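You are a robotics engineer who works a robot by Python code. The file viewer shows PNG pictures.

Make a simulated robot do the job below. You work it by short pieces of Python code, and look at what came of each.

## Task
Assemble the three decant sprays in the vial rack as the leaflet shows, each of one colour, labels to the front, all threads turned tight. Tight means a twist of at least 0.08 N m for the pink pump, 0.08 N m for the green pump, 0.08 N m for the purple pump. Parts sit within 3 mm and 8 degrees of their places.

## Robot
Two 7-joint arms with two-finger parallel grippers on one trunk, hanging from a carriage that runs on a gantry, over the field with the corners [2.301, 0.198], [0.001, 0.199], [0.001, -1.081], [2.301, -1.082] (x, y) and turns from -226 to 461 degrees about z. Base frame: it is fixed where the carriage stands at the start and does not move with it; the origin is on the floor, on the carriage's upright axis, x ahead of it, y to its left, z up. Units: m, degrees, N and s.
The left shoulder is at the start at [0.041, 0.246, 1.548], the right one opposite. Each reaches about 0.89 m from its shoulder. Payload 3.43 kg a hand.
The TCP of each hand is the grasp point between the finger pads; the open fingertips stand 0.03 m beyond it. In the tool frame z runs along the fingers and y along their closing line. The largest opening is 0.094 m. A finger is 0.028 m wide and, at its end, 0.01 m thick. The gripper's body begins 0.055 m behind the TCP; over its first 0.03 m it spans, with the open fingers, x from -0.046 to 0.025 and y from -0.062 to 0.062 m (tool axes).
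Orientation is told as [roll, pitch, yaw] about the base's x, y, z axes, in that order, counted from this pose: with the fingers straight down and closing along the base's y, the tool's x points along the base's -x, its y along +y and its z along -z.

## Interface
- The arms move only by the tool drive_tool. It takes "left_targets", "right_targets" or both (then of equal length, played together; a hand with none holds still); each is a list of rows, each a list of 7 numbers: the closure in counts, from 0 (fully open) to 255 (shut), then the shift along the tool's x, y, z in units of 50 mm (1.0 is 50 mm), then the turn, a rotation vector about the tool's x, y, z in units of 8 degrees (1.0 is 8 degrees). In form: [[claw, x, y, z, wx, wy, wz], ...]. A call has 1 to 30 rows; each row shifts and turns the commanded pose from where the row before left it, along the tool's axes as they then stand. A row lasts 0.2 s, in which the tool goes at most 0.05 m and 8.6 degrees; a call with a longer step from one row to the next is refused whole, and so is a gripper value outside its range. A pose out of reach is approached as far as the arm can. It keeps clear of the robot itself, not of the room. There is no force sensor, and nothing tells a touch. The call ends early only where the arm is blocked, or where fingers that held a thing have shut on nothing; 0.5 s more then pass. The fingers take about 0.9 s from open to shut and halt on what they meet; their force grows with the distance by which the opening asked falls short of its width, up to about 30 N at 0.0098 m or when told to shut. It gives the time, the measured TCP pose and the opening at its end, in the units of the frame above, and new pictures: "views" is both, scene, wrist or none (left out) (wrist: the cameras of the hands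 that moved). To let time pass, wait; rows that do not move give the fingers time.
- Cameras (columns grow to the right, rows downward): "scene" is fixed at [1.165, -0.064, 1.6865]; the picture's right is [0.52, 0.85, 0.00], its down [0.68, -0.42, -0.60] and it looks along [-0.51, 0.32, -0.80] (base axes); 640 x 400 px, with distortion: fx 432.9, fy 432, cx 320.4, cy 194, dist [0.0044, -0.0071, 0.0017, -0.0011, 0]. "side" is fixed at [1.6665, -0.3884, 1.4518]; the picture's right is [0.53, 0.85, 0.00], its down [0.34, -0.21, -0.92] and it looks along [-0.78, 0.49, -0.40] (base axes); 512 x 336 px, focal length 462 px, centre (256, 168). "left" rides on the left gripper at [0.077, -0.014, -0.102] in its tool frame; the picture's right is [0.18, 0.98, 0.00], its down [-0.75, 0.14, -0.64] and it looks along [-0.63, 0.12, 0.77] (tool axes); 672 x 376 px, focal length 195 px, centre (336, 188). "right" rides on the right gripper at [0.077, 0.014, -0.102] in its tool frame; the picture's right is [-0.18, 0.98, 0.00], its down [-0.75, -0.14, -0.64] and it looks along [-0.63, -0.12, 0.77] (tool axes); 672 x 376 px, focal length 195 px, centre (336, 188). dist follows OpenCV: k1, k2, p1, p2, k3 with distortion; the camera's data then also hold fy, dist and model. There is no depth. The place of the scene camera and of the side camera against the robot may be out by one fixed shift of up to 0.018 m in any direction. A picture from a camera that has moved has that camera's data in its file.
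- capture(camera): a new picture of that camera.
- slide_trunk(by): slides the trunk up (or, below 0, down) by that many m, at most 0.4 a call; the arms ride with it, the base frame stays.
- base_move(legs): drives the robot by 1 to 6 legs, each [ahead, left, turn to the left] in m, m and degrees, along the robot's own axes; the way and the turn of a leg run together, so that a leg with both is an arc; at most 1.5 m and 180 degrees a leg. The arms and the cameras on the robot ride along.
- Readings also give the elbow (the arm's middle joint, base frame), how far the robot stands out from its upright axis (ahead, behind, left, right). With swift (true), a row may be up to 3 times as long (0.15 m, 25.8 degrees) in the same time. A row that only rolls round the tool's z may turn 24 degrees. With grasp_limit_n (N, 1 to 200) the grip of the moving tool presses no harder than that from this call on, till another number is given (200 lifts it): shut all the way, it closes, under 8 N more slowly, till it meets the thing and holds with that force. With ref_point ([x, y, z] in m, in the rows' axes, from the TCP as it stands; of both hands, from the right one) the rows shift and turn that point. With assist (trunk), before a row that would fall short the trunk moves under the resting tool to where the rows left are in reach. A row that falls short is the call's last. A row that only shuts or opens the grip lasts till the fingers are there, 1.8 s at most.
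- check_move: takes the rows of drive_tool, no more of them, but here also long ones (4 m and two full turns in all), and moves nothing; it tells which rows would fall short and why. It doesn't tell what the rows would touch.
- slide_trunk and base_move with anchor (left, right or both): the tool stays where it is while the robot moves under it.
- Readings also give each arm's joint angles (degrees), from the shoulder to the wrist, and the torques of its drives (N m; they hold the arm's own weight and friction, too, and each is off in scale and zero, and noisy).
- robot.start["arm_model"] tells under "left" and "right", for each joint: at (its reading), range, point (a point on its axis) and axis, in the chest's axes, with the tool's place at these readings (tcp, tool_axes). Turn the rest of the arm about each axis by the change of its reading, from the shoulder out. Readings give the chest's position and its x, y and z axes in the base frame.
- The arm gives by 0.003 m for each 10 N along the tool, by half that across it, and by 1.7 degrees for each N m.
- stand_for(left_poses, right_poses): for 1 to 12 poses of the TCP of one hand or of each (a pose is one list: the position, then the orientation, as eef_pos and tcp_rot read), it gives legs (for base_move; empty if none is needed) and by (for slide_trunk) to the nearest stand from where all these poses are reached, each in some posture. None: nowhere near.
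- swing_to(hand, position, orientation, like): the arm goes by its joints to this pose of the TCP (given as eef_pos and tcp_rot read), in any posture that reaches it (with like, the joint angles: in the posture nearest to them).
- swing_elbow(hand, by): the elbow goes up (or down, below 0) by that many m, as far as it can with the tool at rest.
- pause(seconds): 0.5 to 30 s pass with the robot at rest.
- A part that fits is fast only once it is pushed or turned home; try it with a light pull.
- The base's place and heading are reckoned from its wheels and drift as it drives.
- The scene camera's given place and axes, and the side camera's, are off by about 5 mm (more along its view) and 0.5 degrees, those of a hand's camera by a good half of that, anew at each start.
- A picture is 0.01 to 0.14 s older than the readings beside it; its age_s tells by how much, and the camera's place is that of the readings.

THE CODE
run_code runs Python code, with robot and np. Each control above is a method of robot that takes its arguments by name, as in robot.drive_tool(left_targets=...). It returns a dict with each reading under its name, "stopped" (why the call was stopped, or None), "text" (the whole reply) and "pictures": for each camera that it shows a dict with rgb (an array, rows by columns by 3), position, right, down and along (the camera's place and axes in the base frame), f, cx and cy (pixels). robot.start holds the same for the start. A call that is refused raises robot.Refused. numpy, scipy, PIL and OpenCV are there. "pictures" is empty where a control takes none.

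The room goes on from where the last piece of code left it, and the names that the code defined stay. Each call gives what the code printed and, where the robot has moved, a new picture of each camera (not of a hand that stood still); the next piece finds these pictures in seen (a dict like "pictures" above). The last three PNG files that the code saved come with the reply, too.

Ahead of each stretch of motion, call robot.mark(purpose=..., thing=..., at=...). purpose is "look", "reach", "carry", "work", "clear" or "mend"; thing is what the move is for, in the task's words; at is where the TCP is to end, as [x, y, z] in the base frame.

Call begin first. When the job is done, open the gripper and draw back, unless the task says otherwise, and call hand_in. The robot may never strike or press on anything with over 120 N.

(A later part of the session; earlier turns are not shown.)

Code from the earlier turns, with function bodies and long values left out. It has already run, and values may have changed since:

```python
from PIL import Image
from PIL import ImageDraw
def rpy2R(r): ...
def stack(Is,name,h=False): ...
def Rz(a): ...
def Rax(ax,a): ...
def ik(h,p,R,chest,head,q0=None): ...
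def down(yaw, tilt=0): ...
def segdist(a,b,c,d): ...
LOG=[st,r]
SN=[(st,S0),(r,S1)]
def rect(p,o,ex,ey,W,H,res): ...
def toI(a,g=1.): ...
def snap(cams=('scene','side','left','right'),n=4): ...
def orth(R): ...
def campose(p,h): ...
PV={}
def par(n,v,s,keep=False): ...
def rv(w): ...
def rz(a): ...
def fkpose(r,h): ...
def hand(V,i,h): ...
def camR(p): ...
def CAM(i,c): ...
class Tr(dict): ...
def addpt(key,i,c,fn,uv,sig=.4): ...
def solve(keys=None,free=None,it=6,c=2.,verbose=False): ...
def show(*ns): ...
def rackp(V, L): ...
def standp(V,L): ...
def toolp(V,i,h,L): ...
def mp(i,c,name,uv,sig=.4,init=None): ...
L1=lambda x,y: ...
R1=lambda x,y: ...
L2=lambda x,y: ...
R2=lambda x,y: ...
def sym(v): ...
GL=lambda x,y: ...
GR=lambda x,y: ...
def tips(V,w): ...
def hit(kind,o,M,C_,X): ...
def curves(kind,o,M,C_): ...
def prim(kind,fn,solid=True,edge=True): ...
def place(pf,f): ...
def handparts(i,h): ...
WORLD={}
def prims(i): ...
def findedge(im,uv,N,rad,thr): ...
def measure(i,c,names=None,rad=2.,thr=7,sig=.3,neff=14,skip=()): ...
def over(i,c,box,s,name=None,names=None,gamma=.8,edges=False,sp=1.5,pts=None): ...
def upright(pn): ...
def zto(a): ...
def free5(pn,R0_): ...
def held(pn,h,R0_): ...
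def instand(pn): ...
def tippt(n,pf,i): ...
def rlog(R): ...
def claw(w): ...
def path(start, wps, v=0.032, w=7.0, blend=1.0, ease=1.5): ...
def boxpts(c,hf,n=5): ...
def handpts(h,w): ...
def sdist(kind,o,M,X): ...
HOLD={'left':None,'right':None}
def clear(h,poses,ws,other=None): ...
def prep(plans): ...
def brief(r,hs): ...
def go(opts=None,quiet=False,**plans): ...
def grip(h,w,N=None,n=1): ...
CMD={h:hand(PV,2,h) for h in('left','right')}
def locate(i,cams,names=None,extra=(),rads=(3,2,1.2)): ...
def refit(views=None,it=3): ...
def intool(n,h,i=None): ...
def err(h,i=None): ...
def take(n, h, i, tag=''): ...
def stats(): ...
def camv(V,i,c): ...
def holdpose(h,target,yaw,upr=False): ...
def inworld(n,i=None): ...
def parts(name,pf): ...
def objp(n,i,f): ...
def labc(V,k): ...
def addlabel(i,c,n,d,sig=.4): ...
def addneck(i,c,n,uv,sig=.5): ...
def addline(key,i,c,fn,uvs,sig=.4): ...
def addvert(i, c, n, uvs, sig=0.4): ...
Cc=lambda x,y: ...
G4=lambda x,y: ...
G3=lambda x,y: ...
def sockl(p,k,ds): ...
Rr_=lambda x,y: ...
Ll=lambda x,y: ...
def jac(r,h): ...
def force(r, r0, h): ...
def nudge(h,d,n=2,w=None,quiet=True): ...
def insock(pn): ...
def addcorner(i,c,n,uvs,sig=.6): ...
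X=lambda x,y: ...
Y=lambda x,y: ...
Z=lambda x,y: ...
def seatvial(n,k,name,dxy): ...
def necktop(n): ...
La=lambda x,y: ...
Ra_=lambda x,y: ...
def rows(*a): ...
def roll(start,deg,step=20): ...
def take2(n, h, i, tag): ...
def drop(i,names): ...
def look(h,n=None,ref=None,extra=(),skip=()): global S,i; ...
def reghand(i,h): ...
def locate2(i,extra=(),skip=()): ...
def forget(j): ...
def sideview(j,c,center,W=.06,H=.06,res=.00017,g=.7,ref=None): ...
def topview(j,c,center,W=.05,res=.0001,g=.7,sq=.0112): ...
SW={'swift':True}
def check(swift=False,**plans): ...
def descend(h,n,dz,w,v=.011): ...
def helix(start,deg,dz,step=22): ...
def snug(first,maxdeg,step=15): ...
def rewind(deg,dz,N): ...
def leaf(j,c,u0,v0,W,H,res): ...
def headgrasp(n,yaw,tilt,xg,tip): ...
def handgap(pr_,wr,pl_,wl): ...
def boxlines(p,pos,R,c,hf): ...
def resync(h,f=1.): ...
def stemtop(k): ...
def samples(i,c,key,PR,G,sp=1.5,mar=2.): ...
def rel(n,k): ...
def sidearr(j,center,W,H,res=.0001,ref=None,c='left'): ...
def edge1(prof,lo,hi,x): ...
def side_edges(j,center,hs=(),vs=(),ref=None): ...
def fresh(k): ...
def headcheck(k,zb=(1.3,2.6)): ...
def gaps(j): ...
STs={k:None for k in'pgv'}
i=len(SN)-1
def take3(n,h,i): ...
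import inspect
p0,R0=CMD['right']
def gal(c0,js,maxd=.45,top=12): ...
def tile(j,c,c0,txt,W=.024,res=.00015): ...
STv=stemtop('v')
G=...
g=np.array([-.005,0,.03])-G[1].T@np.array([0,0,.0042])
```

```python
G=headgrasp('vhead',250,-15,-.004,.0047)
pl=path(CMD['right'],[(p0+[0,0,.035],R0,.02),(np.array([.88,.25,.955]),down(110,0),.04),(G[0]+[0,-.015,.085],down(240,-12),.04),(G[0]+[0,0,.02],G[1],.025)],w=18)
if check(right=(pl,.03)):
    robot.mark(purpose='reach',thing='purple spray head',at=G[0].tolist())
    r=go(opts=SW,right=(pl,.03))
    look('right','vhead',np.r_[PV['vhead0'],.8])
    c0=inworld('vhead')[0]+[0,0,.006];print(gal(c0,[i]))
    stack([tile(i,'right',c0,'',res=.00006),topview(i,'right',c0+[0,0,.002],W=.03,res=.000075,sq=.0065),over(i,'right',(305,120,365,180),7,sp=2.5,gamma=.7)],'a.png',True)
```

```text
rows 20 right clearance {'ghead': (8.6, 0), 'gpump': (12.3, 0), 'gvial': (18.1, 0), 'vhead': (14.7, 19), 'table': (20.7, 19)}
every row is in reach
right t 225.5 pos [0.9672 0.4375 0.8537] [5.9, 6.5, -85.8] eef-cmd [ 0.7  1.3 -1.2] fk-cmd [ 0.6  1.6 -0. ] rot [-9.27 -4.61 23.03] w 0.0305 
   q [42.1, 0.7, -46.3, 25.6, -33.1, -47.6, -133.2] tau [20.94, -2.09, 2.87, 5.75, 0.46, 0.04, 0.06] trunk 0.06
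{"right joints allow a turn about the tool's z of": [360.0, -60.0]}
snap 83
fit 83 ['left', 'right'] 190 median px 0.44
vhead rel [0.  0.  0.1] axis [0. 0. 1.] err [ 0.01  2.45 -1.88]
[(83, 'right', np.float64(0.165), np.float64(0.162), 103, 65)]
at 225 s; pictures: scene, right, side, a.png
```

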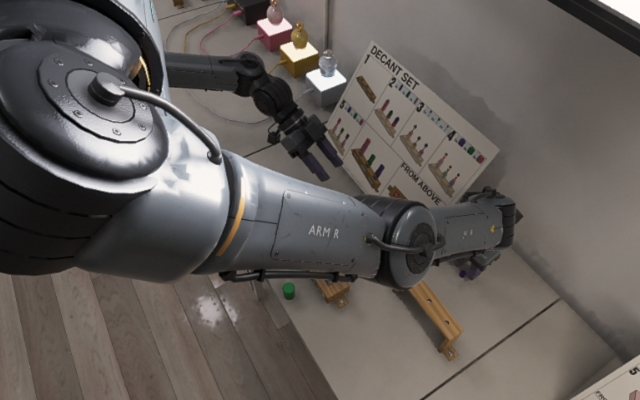

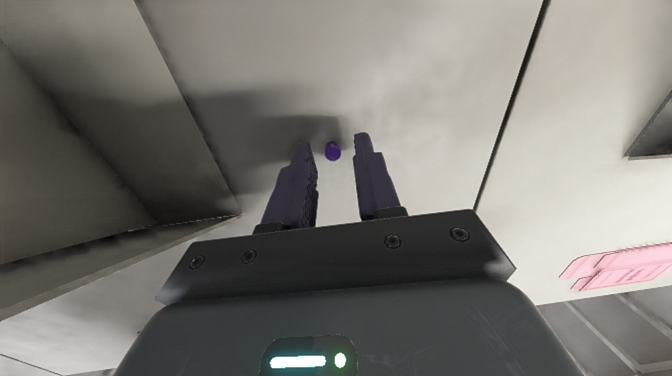

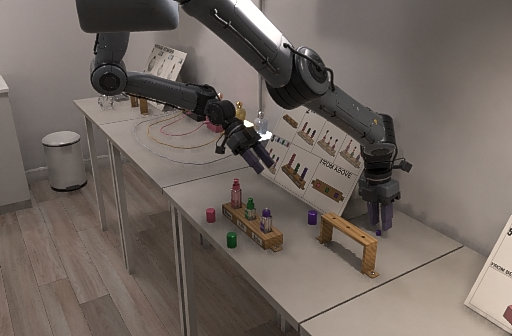

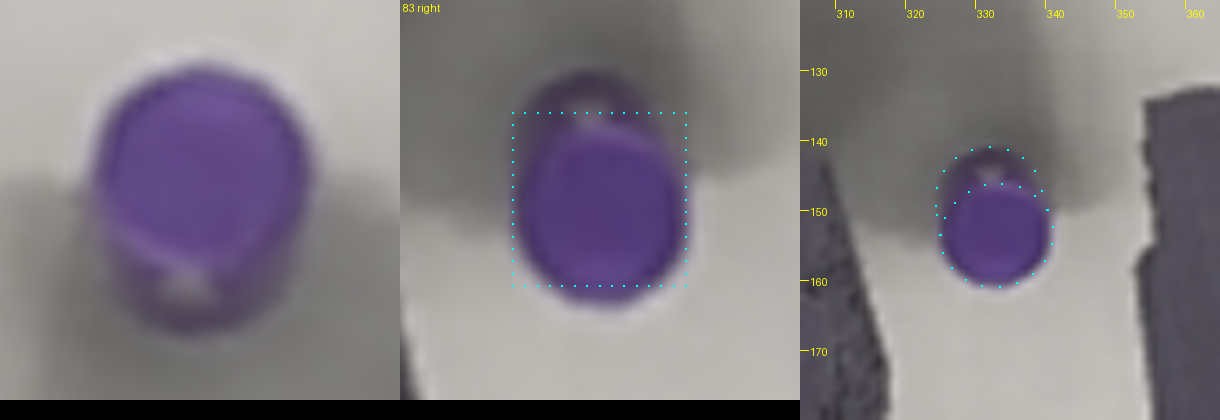

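```python
print(r['text']);print(r['stopped']);print(CMD['right'],G)
rw=rows((p0,R0),pl,[.03]*len(pl));print(np.round(np.array(rw),2))
print(len(LOG),[l['time'] for l in LOG[-4:]])
print(robot.check_move(right_targets=[[170,0,0,0,0,0,0]]))
c=robot.capture(camera='right');print({k:v for k,v in c.items() if k!='pictures'});print({k:v for k,v in c['pictures']['right'].items() if k!='rgb'})
```

```text
time: 225.5
left_eef_pos: [0.6183, 0.2965, 0.9182]
left_tcp_rot: [0.1, -50.0, 21.9]
left_gripper_width: 0.0439
left_joint angles: [-21.4, 13.0, 5.2, 95.3, -53.1, -19.7, -4.8]
left_joint torques: [3.46, 3.77, 2.06, 8.27, -0.22, 0.78, -0.05]
left_elbow: [0.3746, -0.048, 1.1695]
right_eef_pos: [0.9672, 0.4375, 0.8537]
right_tcp_rot: [5.9, 6.5, -85.8]
right_gripper_width: 0.0305
right_joint angles: [42.1, 0.7, -46.3, 25.6, -33.1, -47.6, -133.2]
right_joint torques: [20.94, -2.09, 2.87, 5.75, 0.46, 0.04, 0.06]
right_elbow: [0.9947, 0.1332, 1.249]
right joints allow a turn about the tool's z of: [360.0, -60.0]
trunk travel left (down, up): [-0.721, 0.06]
robot x, y, heading: [0.6978, -0.081, 75.3]
stands out: [0.656, 0.113, 0.412, 0.317]
chest position: [0.7021, -0.0829, 1.4874]
chest axes: [[0.2521, 0.9677, 0.0], [-0.9677, 0.2521, -0.0001], [-0.0001, 0.0, 1.0]]
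None
(array([0.9665, 0.4362, 0.8549]), array([[-0.0691,  0.9928,  0.0976],
       [ 0.9907,  0.0567,  0.1239],
       [ 0.1174,  0.1053, -0.9875]])) (array([0.9665, 0.4362, 0.8349]), array([[-0.0691,  0.9928,  0.0976],
       [ 0.9907,  0.0567,  0.1239],
       [ 0.1174,  0.1053, -0.9875]]))
[[173.62  -0.01  -0.    -0.1    0.    -0.    -0.  ]
 [173.62  -0.04   0.    -0.28  -0.01  -0.    -0.05]
 [173.62  -0.21   0.02  -0.24  -0.1    0.    -0.81]
 [173.62  -0.41   0.01  -0.05  -0.22   0.    -1.83]
 [173.62  -0.47  -0.11   0.02  -0.27  -0.    -2.21]
 [173.62  -0.42  -0.25   0.01  -0.27  -0.    -2.21]
 [173.62  -0.32  -0.36   0.    -0.27   0.    -2.21]
 [173.62  -0.2   -0.44  -0.01  -0.27   0.    -2.21]
 [173.62  -0.12  -0.46   0.02  -0.21   0.05  -2.21]
 [173.62  -0.09  -0.49   0.08  -0.14   0.14  -2.21]
 [173.62   0.    -0.52   0.11  -0.1    0.19  -2.21]
 [173.62   0.16  -0.5    0.1   -0.1    0.19  -2.21]
 [173.62   0.3   -0.43   0.1   -0.1    0.19  -2.21]
 [173.62   0.41  -0.32   0.11  -0.1    0.19  -2.21]
 [173.62   0.49  -0.18   0.11  -0.1    0.19  -2.21]
 [173.62   0.45  -0.03   0.18  -0.08   0.19  -1.96]
 [173.62   0.25   0.01   0.35  -0.04   0.18  -1.16]
 [173.62   0.08  -0.04   0.48  -0.01   0.17  -0.51]
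 [173.62   0.05  -0.03   0.35  -0.01   0.12  -0.33]
 [173.62   0.01  -0.01   0.13  -0.     0.05  -0.12]]
134 [219.8, 220.3, 221.0, 225.5]
{'stopped': None, 'text': 'every row is in reach', 'every row is in reach': '', 'pictures': {}}
{'stopped': None, 'text': 'taken', 'taken': ''}
{'position': array([0.9662, 0.5011, 0.9648]), 'right': array([ 0.9891, -0.1232,  0.0797]), 'down': array([-0.1467, -0.8328,  0.5339]), 'along': array([ 0.0006, -0.5398, -0.8418]), 'f': 194.7, 'cx': 336.0, 'cy': 188.0, 'age_s': 0.116}
at 225 s; pictures: scene, side
```

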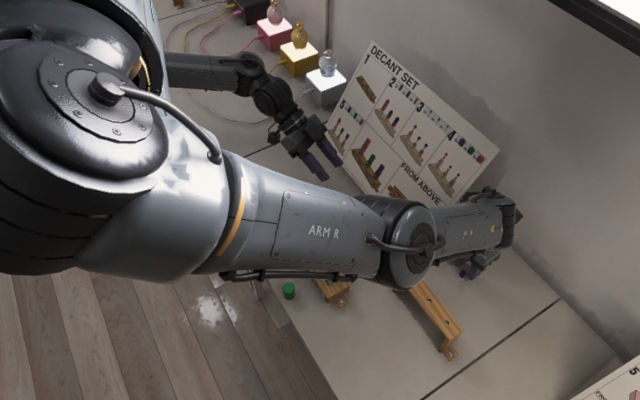

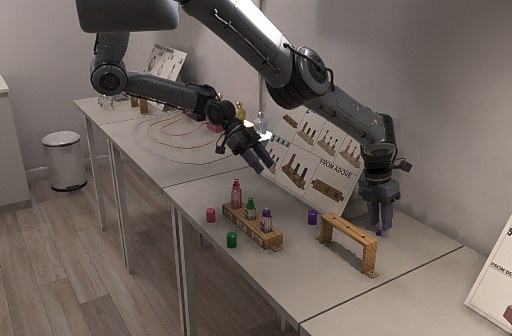

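```python
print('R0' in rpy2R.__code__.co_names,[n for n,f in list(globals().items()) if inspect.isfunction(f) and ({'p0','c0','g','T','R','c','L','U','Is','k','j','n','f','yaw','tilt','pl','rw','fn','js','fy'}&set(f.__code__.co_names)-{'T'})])
R0=np.diag([-1.,1,-1]);print(down(0),down(24,7),rpy2R(r['right_tcp_rot']))
look('right','vhead',np.r_[PV['vhead0'],.8])
c0=inworld('vhead')[0]+[0,0,.006]
stack([topview(i,'right',c0+[0,0,.002],W=.02,res=.00005,sq=.0065),topview(i,'right',c0+[0,0,.0055],W=.02,res=.00005,sq=.0065),over(i,'right',(305,120,365,180),7,sp=2.5,gamma=.7)],'a.png',True)
for yaw,tilt in((272,-6),(272,-8),(272,-10),(272,-12),(272,-15)):
    G=headgrasp('vhead',yaw,tilt,-.003,.004)
    pl=path(CMD['right'],[(G[0],G[1],.011)])
    print(yaw,tilt,G[0]);check(right=(pl,.03))
    gg=G[1].T@(inworld('vhead')[0]-G[0]);Rf=down(yaw-186,tilt);Tf=STv-Rf@gg
    pl=pl+path(G,[(G[0]+[0,0,.03],G[1]),(np.array([.93,.37,.955]),down(200,tilt)),(Tf+[0.0,0,.025],Rf),(Tf,Rf)],w=18)
    check(right=(pl,.03))
```

```text
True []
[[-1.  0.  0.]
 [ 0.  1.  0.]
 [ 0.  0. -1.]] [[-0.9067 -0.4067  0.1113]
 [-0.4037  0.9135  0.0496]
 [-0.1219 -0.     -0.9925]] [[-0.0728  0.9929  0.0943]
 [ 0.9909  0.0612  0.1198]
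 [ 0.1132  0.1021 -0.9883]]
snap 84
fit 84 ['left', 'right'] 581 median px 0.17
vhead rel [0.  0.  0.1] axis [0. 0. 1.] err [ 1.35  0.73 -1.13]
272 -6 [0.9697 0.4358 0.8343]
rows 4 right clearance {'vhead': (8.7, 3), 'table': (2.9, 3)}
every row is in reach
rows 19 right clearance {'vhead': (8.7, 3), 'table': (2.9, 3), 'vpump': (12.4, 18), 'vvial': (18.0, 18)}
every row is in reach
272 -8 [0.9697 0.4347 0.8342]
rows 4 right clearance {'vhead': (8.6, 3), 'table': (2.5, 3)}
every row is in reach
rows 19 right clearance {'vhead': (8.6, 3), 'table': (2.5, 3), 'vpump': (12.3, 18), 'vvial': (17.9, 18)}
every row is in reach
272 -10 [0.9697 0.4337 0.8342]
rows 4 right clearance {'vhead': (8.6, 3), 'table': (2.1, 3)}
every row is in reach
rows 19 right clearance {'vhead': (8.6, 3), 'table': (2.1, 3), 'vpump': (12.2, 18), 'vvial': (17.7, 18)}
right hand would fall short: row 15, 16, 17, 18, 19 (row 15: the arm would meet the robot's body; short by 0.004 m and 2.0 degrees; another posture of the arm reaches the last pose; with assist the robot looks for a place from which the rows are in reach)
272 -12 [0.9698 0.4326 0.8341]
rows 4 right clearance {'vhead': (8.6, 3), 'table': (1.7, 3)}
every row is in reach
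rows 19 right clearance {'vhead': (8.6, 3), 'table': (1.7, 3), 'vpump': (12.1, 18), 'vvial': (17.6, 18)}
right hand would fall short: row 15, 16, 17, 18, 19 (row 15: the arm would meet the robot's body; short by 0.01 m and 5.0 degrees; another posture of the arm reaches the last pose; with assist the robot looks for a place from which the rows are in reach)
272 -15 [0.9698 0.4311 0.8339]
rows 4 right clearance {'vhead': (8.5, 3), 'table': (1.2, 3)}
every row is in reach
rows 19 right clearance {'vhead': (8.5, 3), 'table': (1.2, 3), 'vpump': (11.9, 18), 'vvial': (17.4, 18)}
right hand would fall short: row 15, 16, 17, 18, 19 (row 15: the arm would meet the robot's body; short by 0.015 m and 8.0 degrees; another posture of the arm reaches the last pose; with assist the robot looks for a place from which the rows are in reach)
at 225 s; pictures: scene, side, a.png
```

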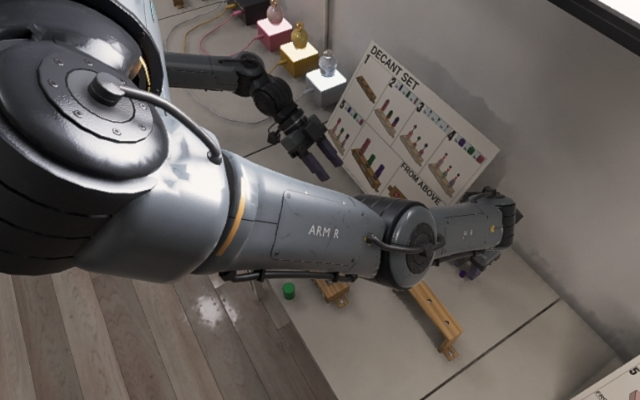

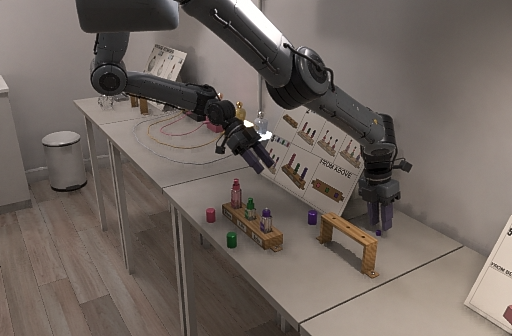

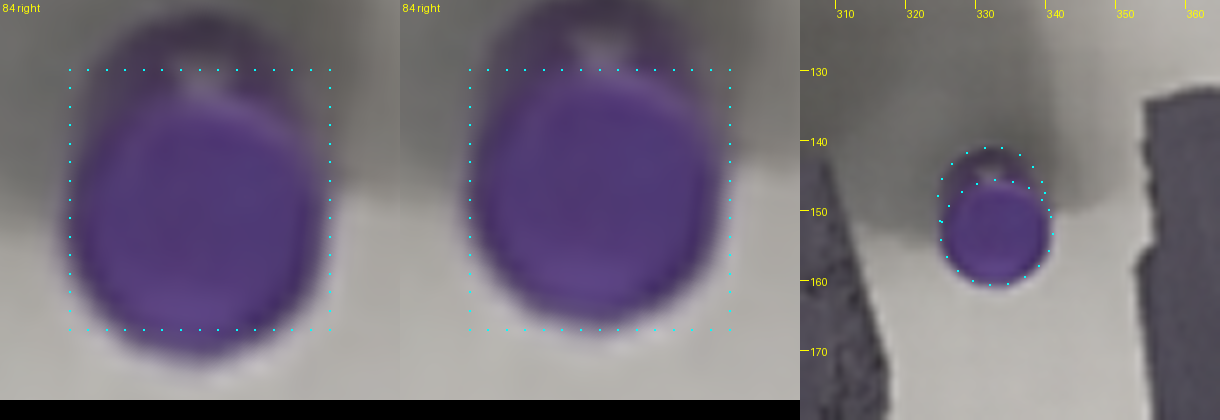

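```python
G=headgrasp('vhead',272,-5,-.002,.0035);e_=err('right')
pl=path(CMD['right'],[(G[0]-e_*[1,1,.5],G[1],.009)])
if check(right=(pl,.027)):
    r=go(right=(pl,.027));look('right','vhead',np.r_[PV['vhead0'],.8]);print(intool('vhead','right'))
    stack([over(i,'right',(305,120,365,180),7,sp=2.5,gamma=.7)],'a.png',True)
```

```text
rows 5 right clearance {'vhead': (5.6, 4), 'table': (3.0, 4)}
every row is in reach
right t 226.8 pos [0.9684 0.4337 0.8347] [-0.1, 5.2, -87.8] eef-cmd [ 0.1 -0.9  0.5] fk-cmd [ 0.6 -0.5 -1. ] rot [0.2  0.11 0.21] w 0.0272 
   q [43.2, -6.0, -20.3, 10.3, -13.9, -46.9, -166.7] tau [20.83, -2.38, 0.9, 5.98, 0.18, -0.02, 0.0] trunk 0.06
{"right joints allow a turn about the tool's z of": [360.0, 0.0]}
snap 85
fit 85 ['left', 'right'] 574 median px 0.17
vhead rel [0.  0.  0.1] axis [0. 0. 1.] err [ 1.06 -1.12  0.15]
(array([-0.0006,  0.0004,  0.0344]), array([ 0.0901, -0.0018, -0.9959]))
at 227 s; pictures: scene, right, side, a.png
```

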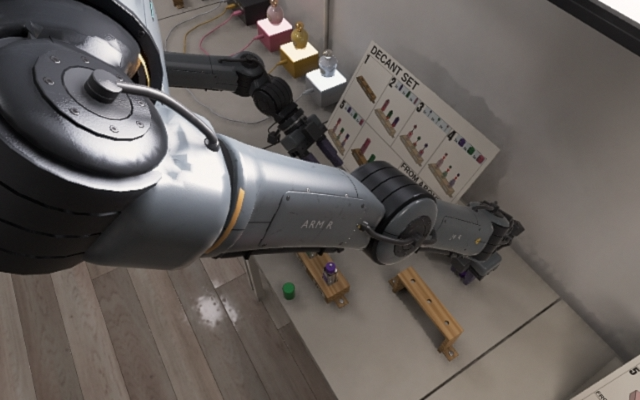

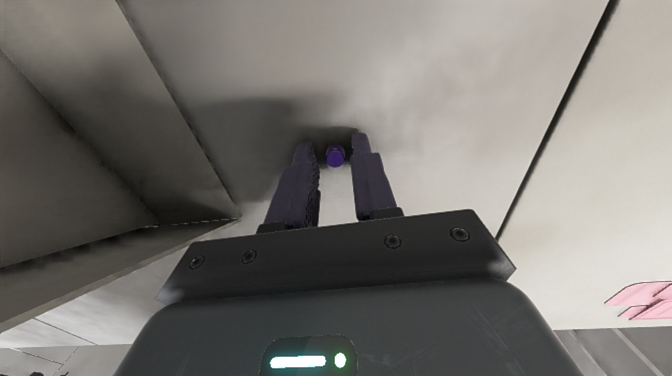

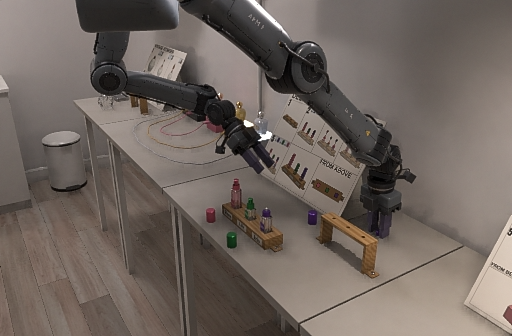

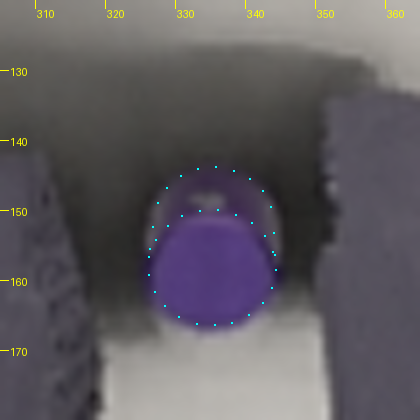

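```python
r=grip('right',0,30);S=snap(n=2);i=len(SN)-1;take3('vhead','right',i)
print(intool('vhead','right'))
stack([over(i,'right',(305,120,365,180),7,sp=2.5,gamma=.6)],'a.png',True)
ST=STs['v']=stemtop('v')
pA,RA=CMD['right'];Tf,Rf=holdpose('right',ST+[0,0,.006],94)
pl=path(CMD['right'],[(pA+[0,-.003,.03],RA,.02),(np.array([.935,.37,.95]),down(215,-2),.035),(Tf+[.012,.025,.022],down(108,-2),.03),(Tf+[0,0,.012],Rf,.015),(Tf,Rf,.008)],w=18)
check(right=(pl,0))
```

```text
right t 227.5 pos [0.9684 0.4337 0.8346] [-0.1, 5.2, -87.8] eef-cmd [ 0.1 -0.9  0.4] fk-cmd [ 0.3  0.1 -0.7] rot [0.2  0.11 0.21] w 0.0126 
   q [43.2, -6.0, -20.5, 10.4, -14.0, -46.9, -166.5] tau [21.27, -1.65, 0.92, 5.37, 0.01, 0.11, 0.03] trunk 0.06
{"right joints allow a turn about the tool's z of": [360.0, 0.0]}
snap 86
fit 86 ['left', 'right'] 560 median px 0.17
fit 86 ['left', 'right'] 573 median px 0.17
before [-0.7  0.6 34.4] vhead_ina [-0.9 -0.3 34.3  0.1 -0.1] +- [0.2 0.1 0.3 4.  4. ]
(array([-0.0009, -0.0003,  0.0343]), array([ 0.0904,  0.0001, -0.9959]))
rows 17 right clearance {'table': (8.1, 0), 'held-table': (4.9, 0), 'vpump': (11.1, 16), 'held-vpump': (7.5, 16), 'vvial': (22.2, 16), 'held-vvial': (18.4, 16)}
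every row is in reach
at 228 s; pictures: scene, right, side, a.png
```

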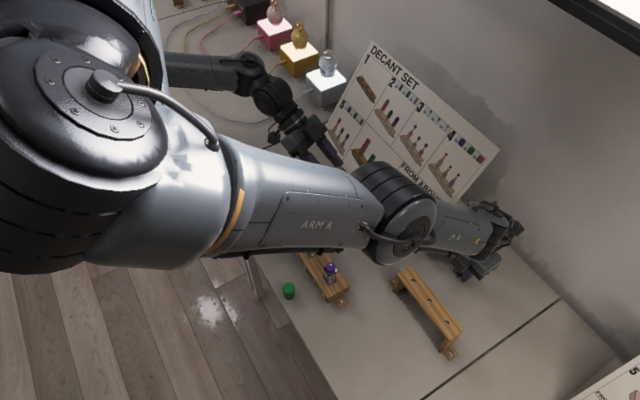

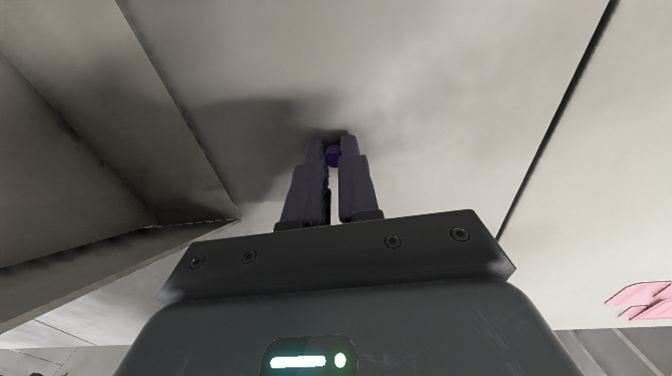

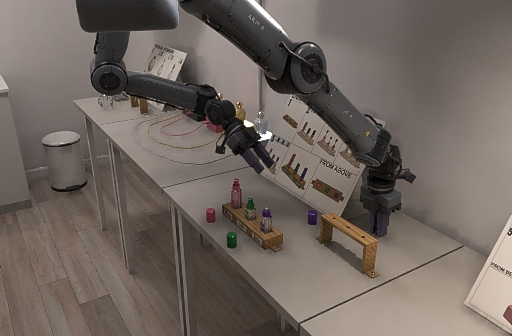

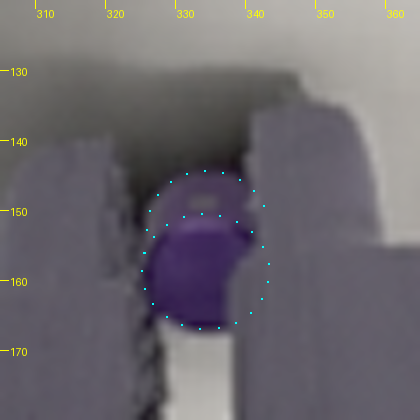

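```python
robot.mark(purpose='carry',thing='purple spray head',at=(Tf-[0,0,.006]).tolist())
r=go(opts=SW,right=(pl,0));r0=r
headcheck('v');show('vhead_ina')
```

```text
right t 231.2 pos [0.8356 0.1738 0.9342] [-0.1, 5.3, 94.2] eef-cmd [ 1.2 -1.6  0.1] fk-cmd [ 0.3 -1.8 -1.8] rot [-0.1  -0.11  0.21] w 0.0126 
   q [-9.6, 7.2, -38.4, 102.4, 13.6, -95.7, 6.6] tau [4.85, -2.36, 0.19, 8.04, -0.14, -0.17, -0.05] trunk 0.06
{"right joints allow a turn about the tool's z of": [210.0, -240.0]}
snap 87
fit 87 ['left', 'right'] 1340 median px 0.2
vhead rel [ 0.3  -1.42  5.38] axis [-0.0002  0.0022  1.    ] err [ 0.37 -1.13 -0.93]
head-stem [-0.3056 -0.9955  5.8364] stem [ 0.6041 -0.428  -0.457 ]
[-9.68, 9.43, -5.3, 7.52] lateral 1.2349999999999994
vhead_ina [-0.7 -0.2 34.  -0.2 -0.2] +- [0.2 0.1 0.2 4.  4. ]
at 231 s; pictures: scene, right, side, a.png
```

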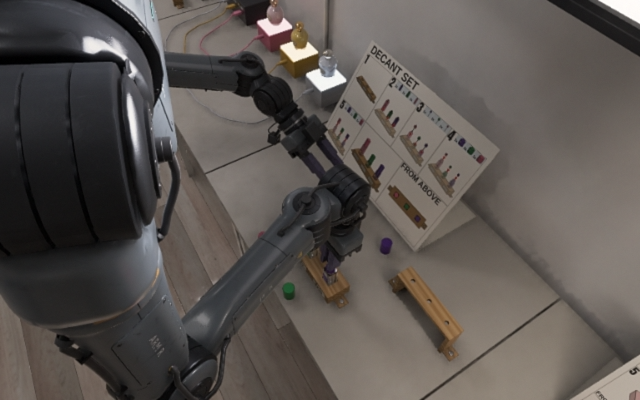

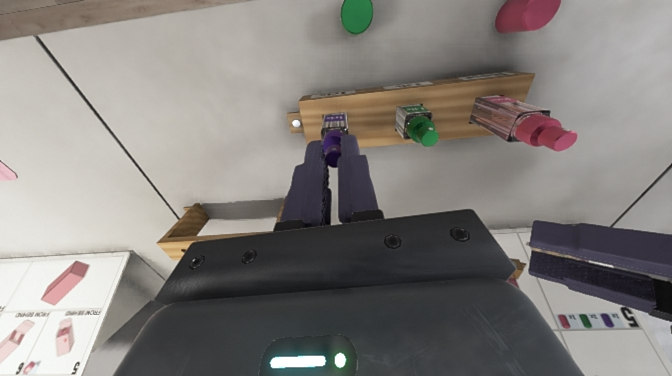

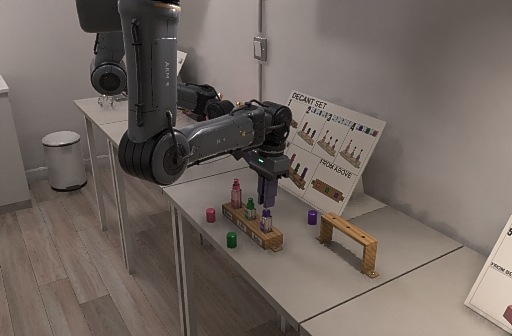

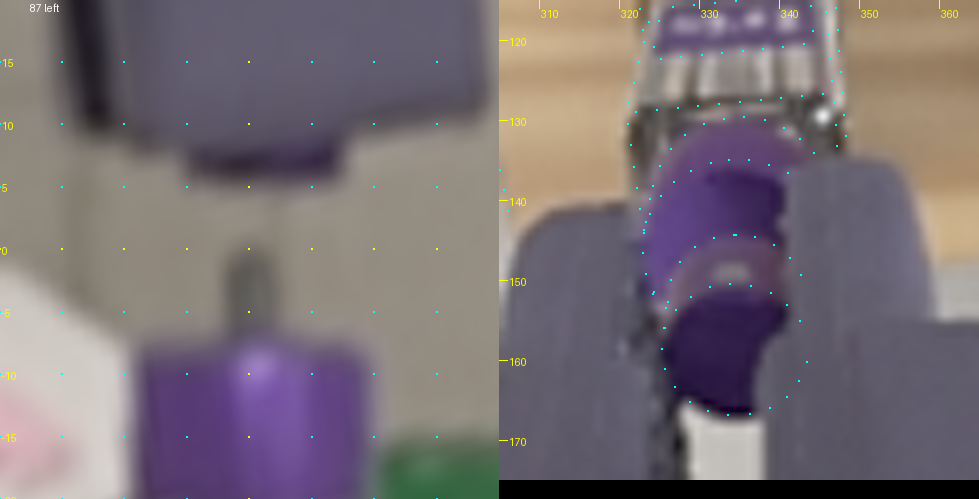

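```python
r0=nudge('right',[.0002,.0011,-.0045],2)
headcheck('v')
```

```text
snap 88
fit 88 ['left', 'right'] 1361 median px 0.2
vhead rel [0.05 0.2  0.33] axis [-0.0004  0.0021  1.    ] err [-0.17 -0.61 -1.39]
head-stem [-0.9157  0.5885  1.1259] stem [ 0.9671 -0.3905 -0.7983]
[-9.68, 9.55, -6.22, 6.22] lateral 0.0649999999999995
at 232 s; pictures: scene, right, side, a.png
```

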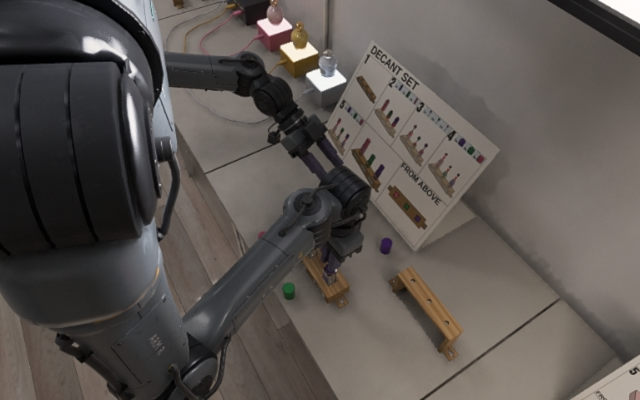

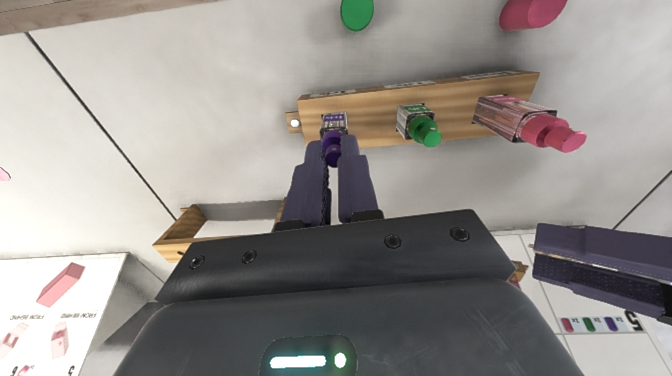

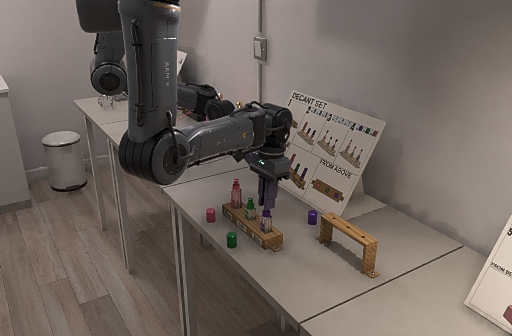

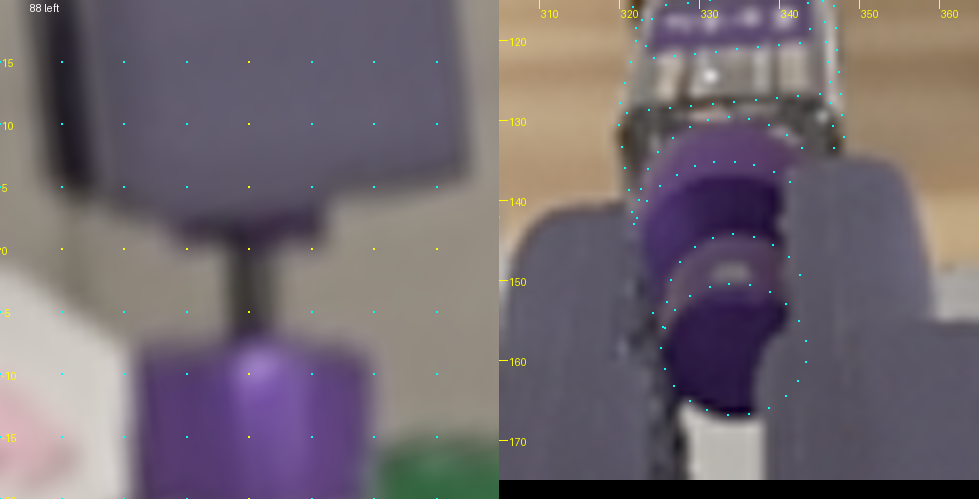

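```python
o=inworld('vhead')[0]
stack([topview(i,'right',np.r_[o[:2],ST[2]+dz],W=.03,res=.00008,sq=sq,g=.6) for dz,sq in((-.0215,.0099),(-.0085,.0099),(o[2]-ST[2],.0065))],'a.png',True)
```

```text
at 232 s; pictures: a.png
```

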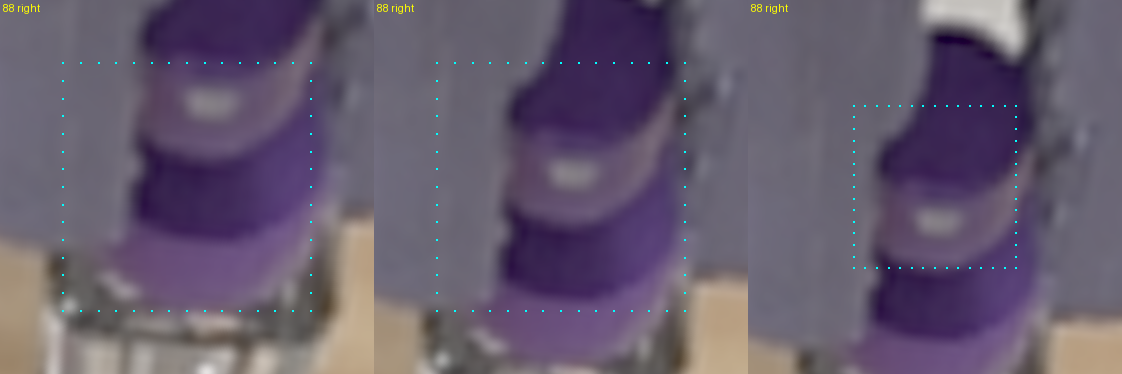

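```python
pA,RA=CMD['right']
robot.mark(purpose='work',thing='purple spray head',at=(pA+[0,0,-.007]).tolist())
r=go(quiet=True,right=([(pA+[.0007,0,-.0007],RA),(pA+[.0007,0,-.002],RA),(pA+[.0007,0,-.004],RA)],0));print(force(r,r0,'right'))
headcheck('v')
```

```text
[-0.3  0.9 -0.8]
snap 89
fit 89 ['left', 'right'] 1372 median px 0.21
vhead rel [ 1.42 -0.03 -3.34] axis [-0.0007  0.0034  1.    ] err [ 0.39 -0.72 -1.13]
head-stem [ 0.1724  0.6441 -2.1774] stem [ 1.2444 -0.6697 -1.1614]
[-9.76, 9.4, -6.61, 5.88] lateral -0.1850000000000005
at 233 s; pictures: scene, right, side, a.png
```

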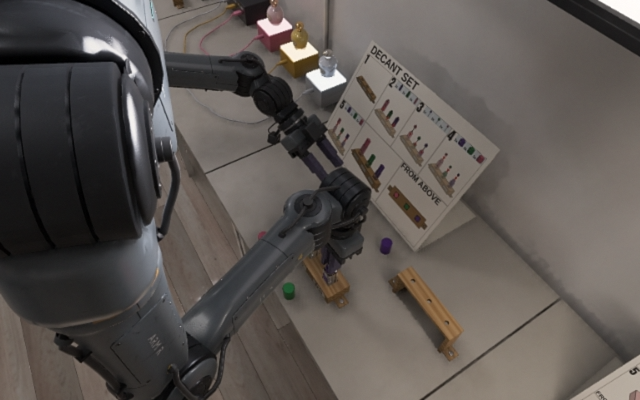

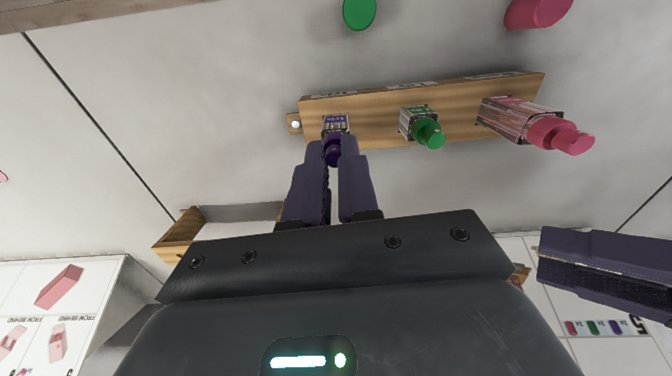

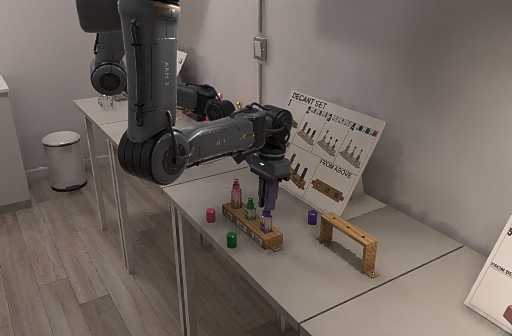

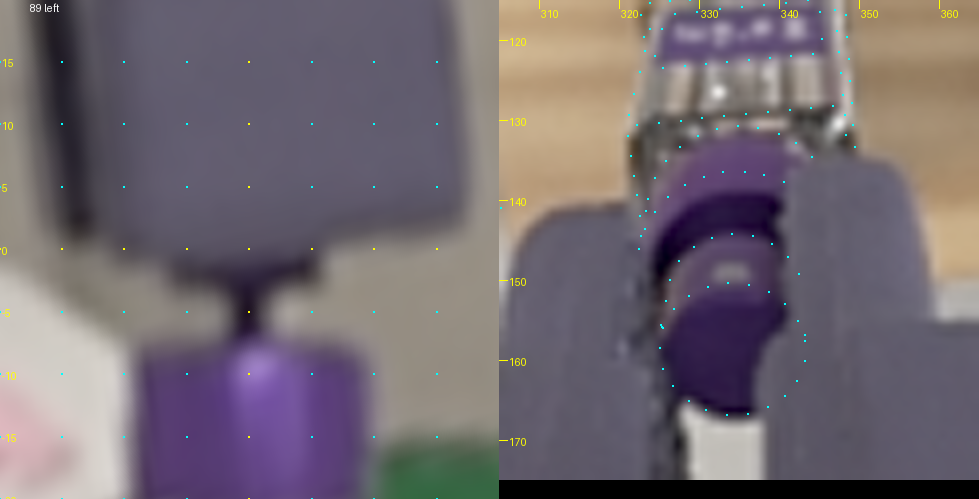

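```python
r=nudge('right',[-.0002,0,-.0062],3);print(force(r,r0,'right'))
WORLD['vpump']=free5('vpump2',np.eye(3))
headcheck('v');show('vhead_ina');print([gaps(j) for j in(89,i)])
```

```text
[ -1.3   4.7 -15.2]
snap 90
fit 90 ['left', 'right'] 1372 median px 0.21
vhead rel [ 1.01  0.68 -4.92] axis [-0.0001  0.006   1.    ] err [0.27 0.08 3.52]
head-stem [ 0.0117  0.5032 -4.5759] stem [ 1.0003  0.1808 -0.3486]
[-10.49, 8.87, -7.43, 5.34] lateral -0.23499999999999943
vhead_ina [-0.6 -0.3 34.1 -0.3 -0.2] +- [0.2 0.1 0.3 4.  4. ]
[[-22.34, -6.67, -3.13, 4.42], [-22.84, -7.12, -4.4, 6.89]]
at 234 s; pictures: scene, side, a.png
```

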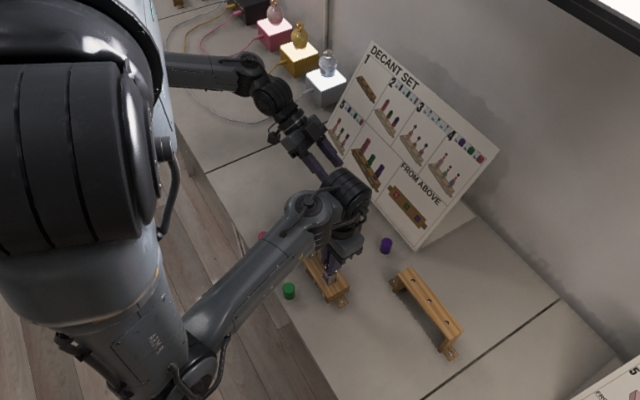

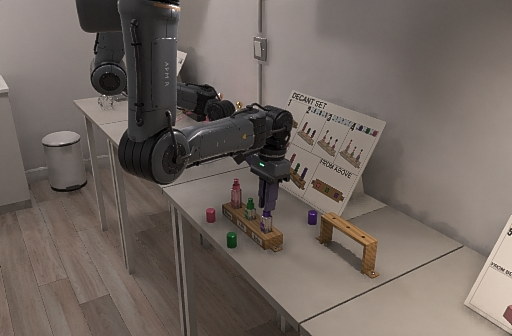

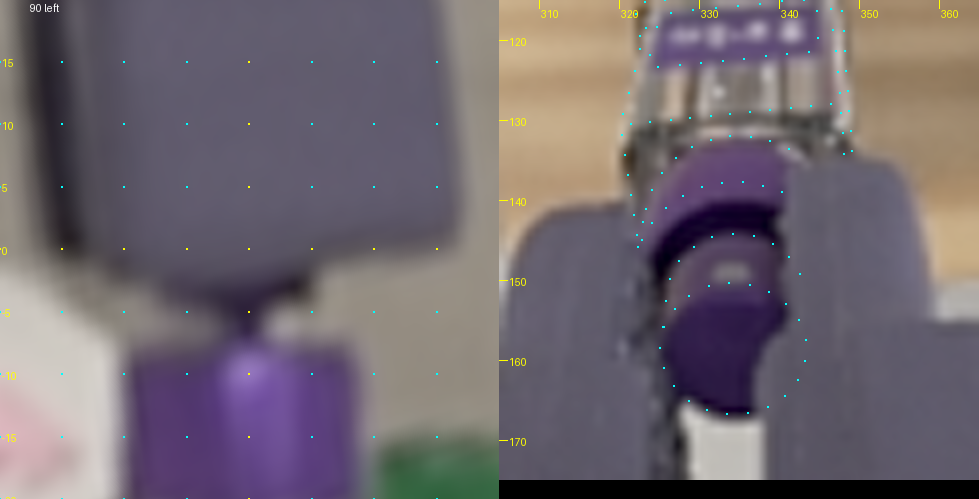

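```python
robot.mark(purpose='work',thing='purple spray head (light pull to try the fit)',at=(CMD['right'][0]+[0,0,.007]).tolist())
r=nudge('right',[-.0001,0,.007],3);print(force(r,r0,'right'))
look('right','vhead',ST,skip=['vpump','vvial']);print([gaps(j) for j in(89,90,i)])
stack([sideview(j,'left',ST-[0,0,.012],W=.04,H=.06,res=.0001,ref=80) for j in (90,i)],'a.png',True)
```

```text
[-0.5  1.5  0.3]
snap 91
fit 91 ['left', 'right'] 1345 median px 0.21
vhead rel [ 1.26  0.71 -3.23] axis [-0.0006  0.003   1.    ] err [ 0.6   0.01 -1.78]
[[-22.34, -6.67, -3.13, 4.42], [-22.84, -7.12, -4.4, 6.89], [-21.27, -5.88, -3.27, 4.47]]
at 235 s; pictures: scene, side, a.png
```

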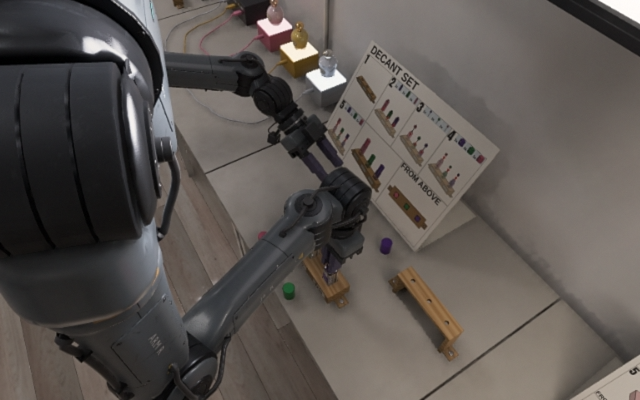

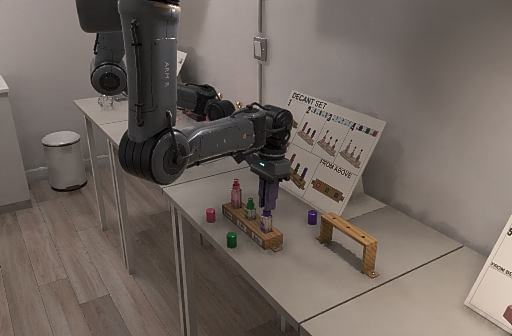

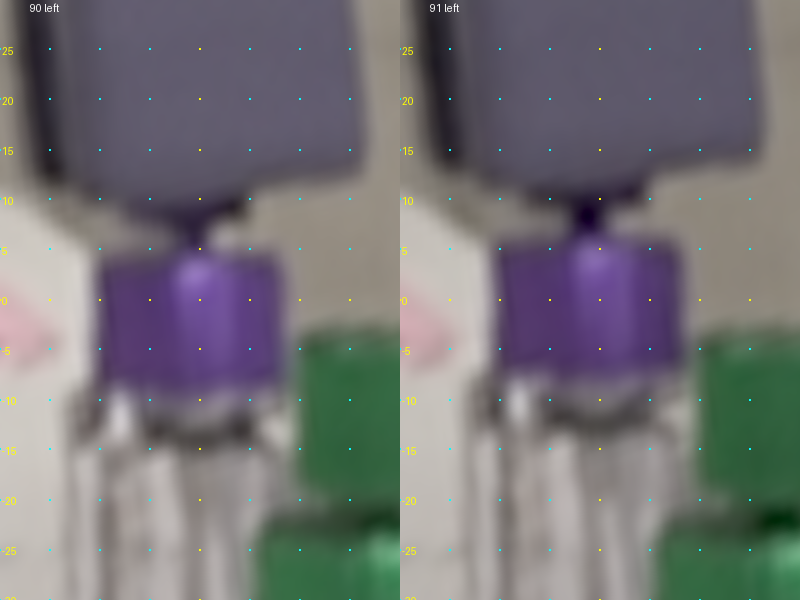

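```python
robot.mark(purpose='clear',thing='purple spray head',at=(CMD['right'][0]+[0,0,-.002]).tolist())
r=nudge('right',[-.0003,-.0008,-.0024],1)
r=grip('right',.042)
HOLD['right']=None
par('vhead1',np.r_[ST-[0,0,.0044],0,0],[.001,.001,.0007,.01,.01]);WORLD['vhead']=free5('vhead1',np.eye(3));WORLD['vpump']=free5('vpump2',np.eye(3))
look('right','vhead',ST,extra=['vhead1','ghead1','phead1']);print(gaps(i))
for k in 'pgv': print(k,inworld(k+'head'),inworld(k+'pump'),inworld(k+'cap'))
stack([sideview(i,'left',ST-[0,0,.012],W=.04,H=.06,res=.0001,ref=80),Image.fromarray(np.clip(S['right']['rgb'],0,255).astype(np.uint8)).crop((300,80,620,180)).resize((1280,400),Image.BICUBIC)],'a.png',True)
pA,RA=CMD['right'];G=headgrasp('vcap',90,0,0,.0115)
pl=path(CMD['right'],[(pA+[0,.005,.025],down(93,-3),.02),(G[0]+[0,-.01,.075],G[1],.032),(G[0]+[0,0,.028],G[1],.02)])
check(right=(pl,.042))
```

```text
right t 235.8 pos [0.8358 0.1757 0.9233] [0.0, 5.3, 94.3] eef-cmd [ 1.1 -0.  -0.7] fk-cmd [ 0.3 -0.1 -1.1] rot [-0.11 -0.01  0.3 ] w 0.0424 
   q [-9.6, 6.6, -37.8, 100.6, 13.3, -94.1, 6.1] tau [5.18, -3.23, 0.3, 7.81, -0.06, -0.15, 0.06] trunk 0.06
{"right joints allow a turn about the tool's z of": [210.0, -240.0]}
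snap 92
fit 92 ['left', 'right'] 1415 median px 0.21
vhead rel [ 0.45 -0.84 -4.35] axis [-0.001   0.0006  1.    ] err [ 0.54 -0.28 -0.91]
[-22.1, -7.4, -4.7, 4.88]
p (array([0.6846, 0.1735, 0.9011]), array([-0.0011, -0.    ,  1.    ])) (array([0.686 , 0.173 , 0.8929]), array([0.0034, 0.0085, 1.    ])) (array([0.6691, 0.1004, 0.8001]), array([0., 0., 1.]))
g (array([0.7607, 0.173 , 0.8756]), array([-0.0026, -0.0008,  1.    ])) (array([0.7606, 0.1732, 0.8666]), array([ 0.0145, -0.0057,  0.9999])) (array([0.8094, 0.087 , 0.8001]), array([0., 0., 1.]))
v (array([0.8353, 0.1725, 0.8895]), array([-0.001 ,  0.0006,  1.    ])) (array([0.8348, 0.1732, 0.88  ]), array([0.0024, 0.0045, 1.    ])) (array([0.8287, 0.3288, 0.8001]), array([0., 0., 1.]))
rows 11 right clearance {'vhead': (14.2, 0), 'vpump': (16.5, 0), 'vvial': (22.0, 0), 'vcap': (10.9, 10)}
every row is in reach
at 236 s; pictures: scene, right, side, a.png
```

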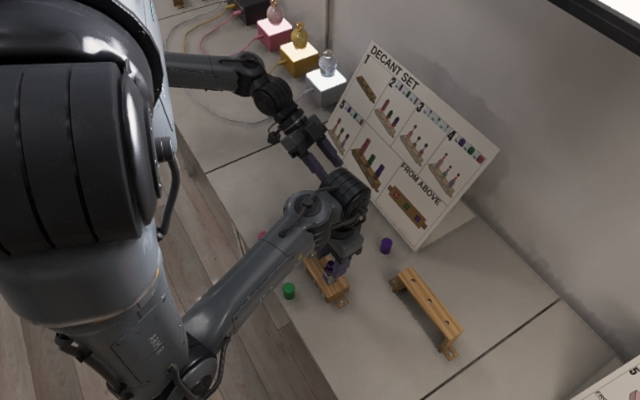

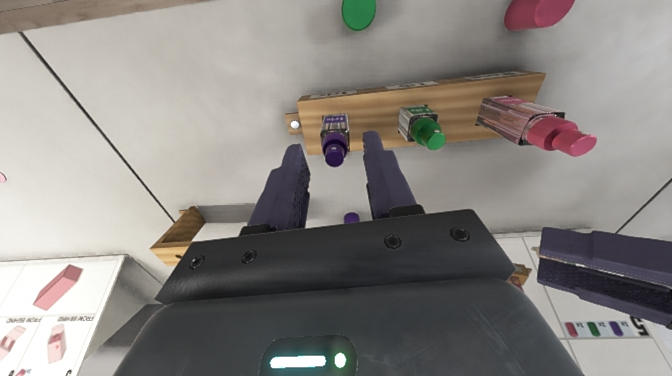

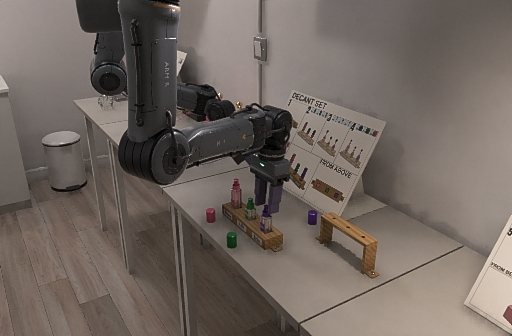

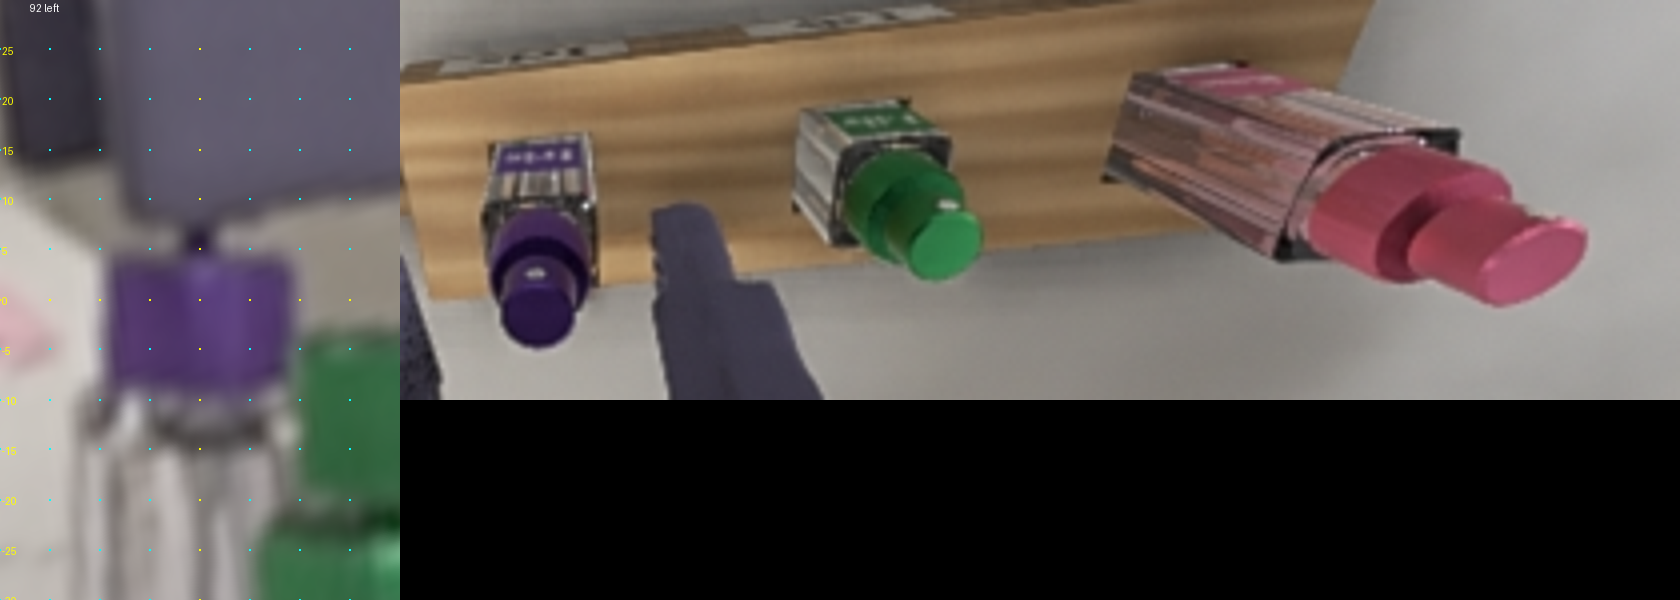

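```python
Is=[]
for k in 'pgv':
    o=inworld(k+'head')[0]
    Is.append(stack([topview(i,'right',o+[0,0,dz],W=.022,res=.00006,sq=.0065,g=.7) for dz in(.0078,.0113)],None))
stack(Is,'a.png',True)
stack([sideview(i,'left',STs[k]-[0,0,.008],W=.04,H=.06,res=.0001,ref=80) for k in 'pgv'],'b.png',True)
```

```text
at 236 s; pictures: a.png, b.png
```

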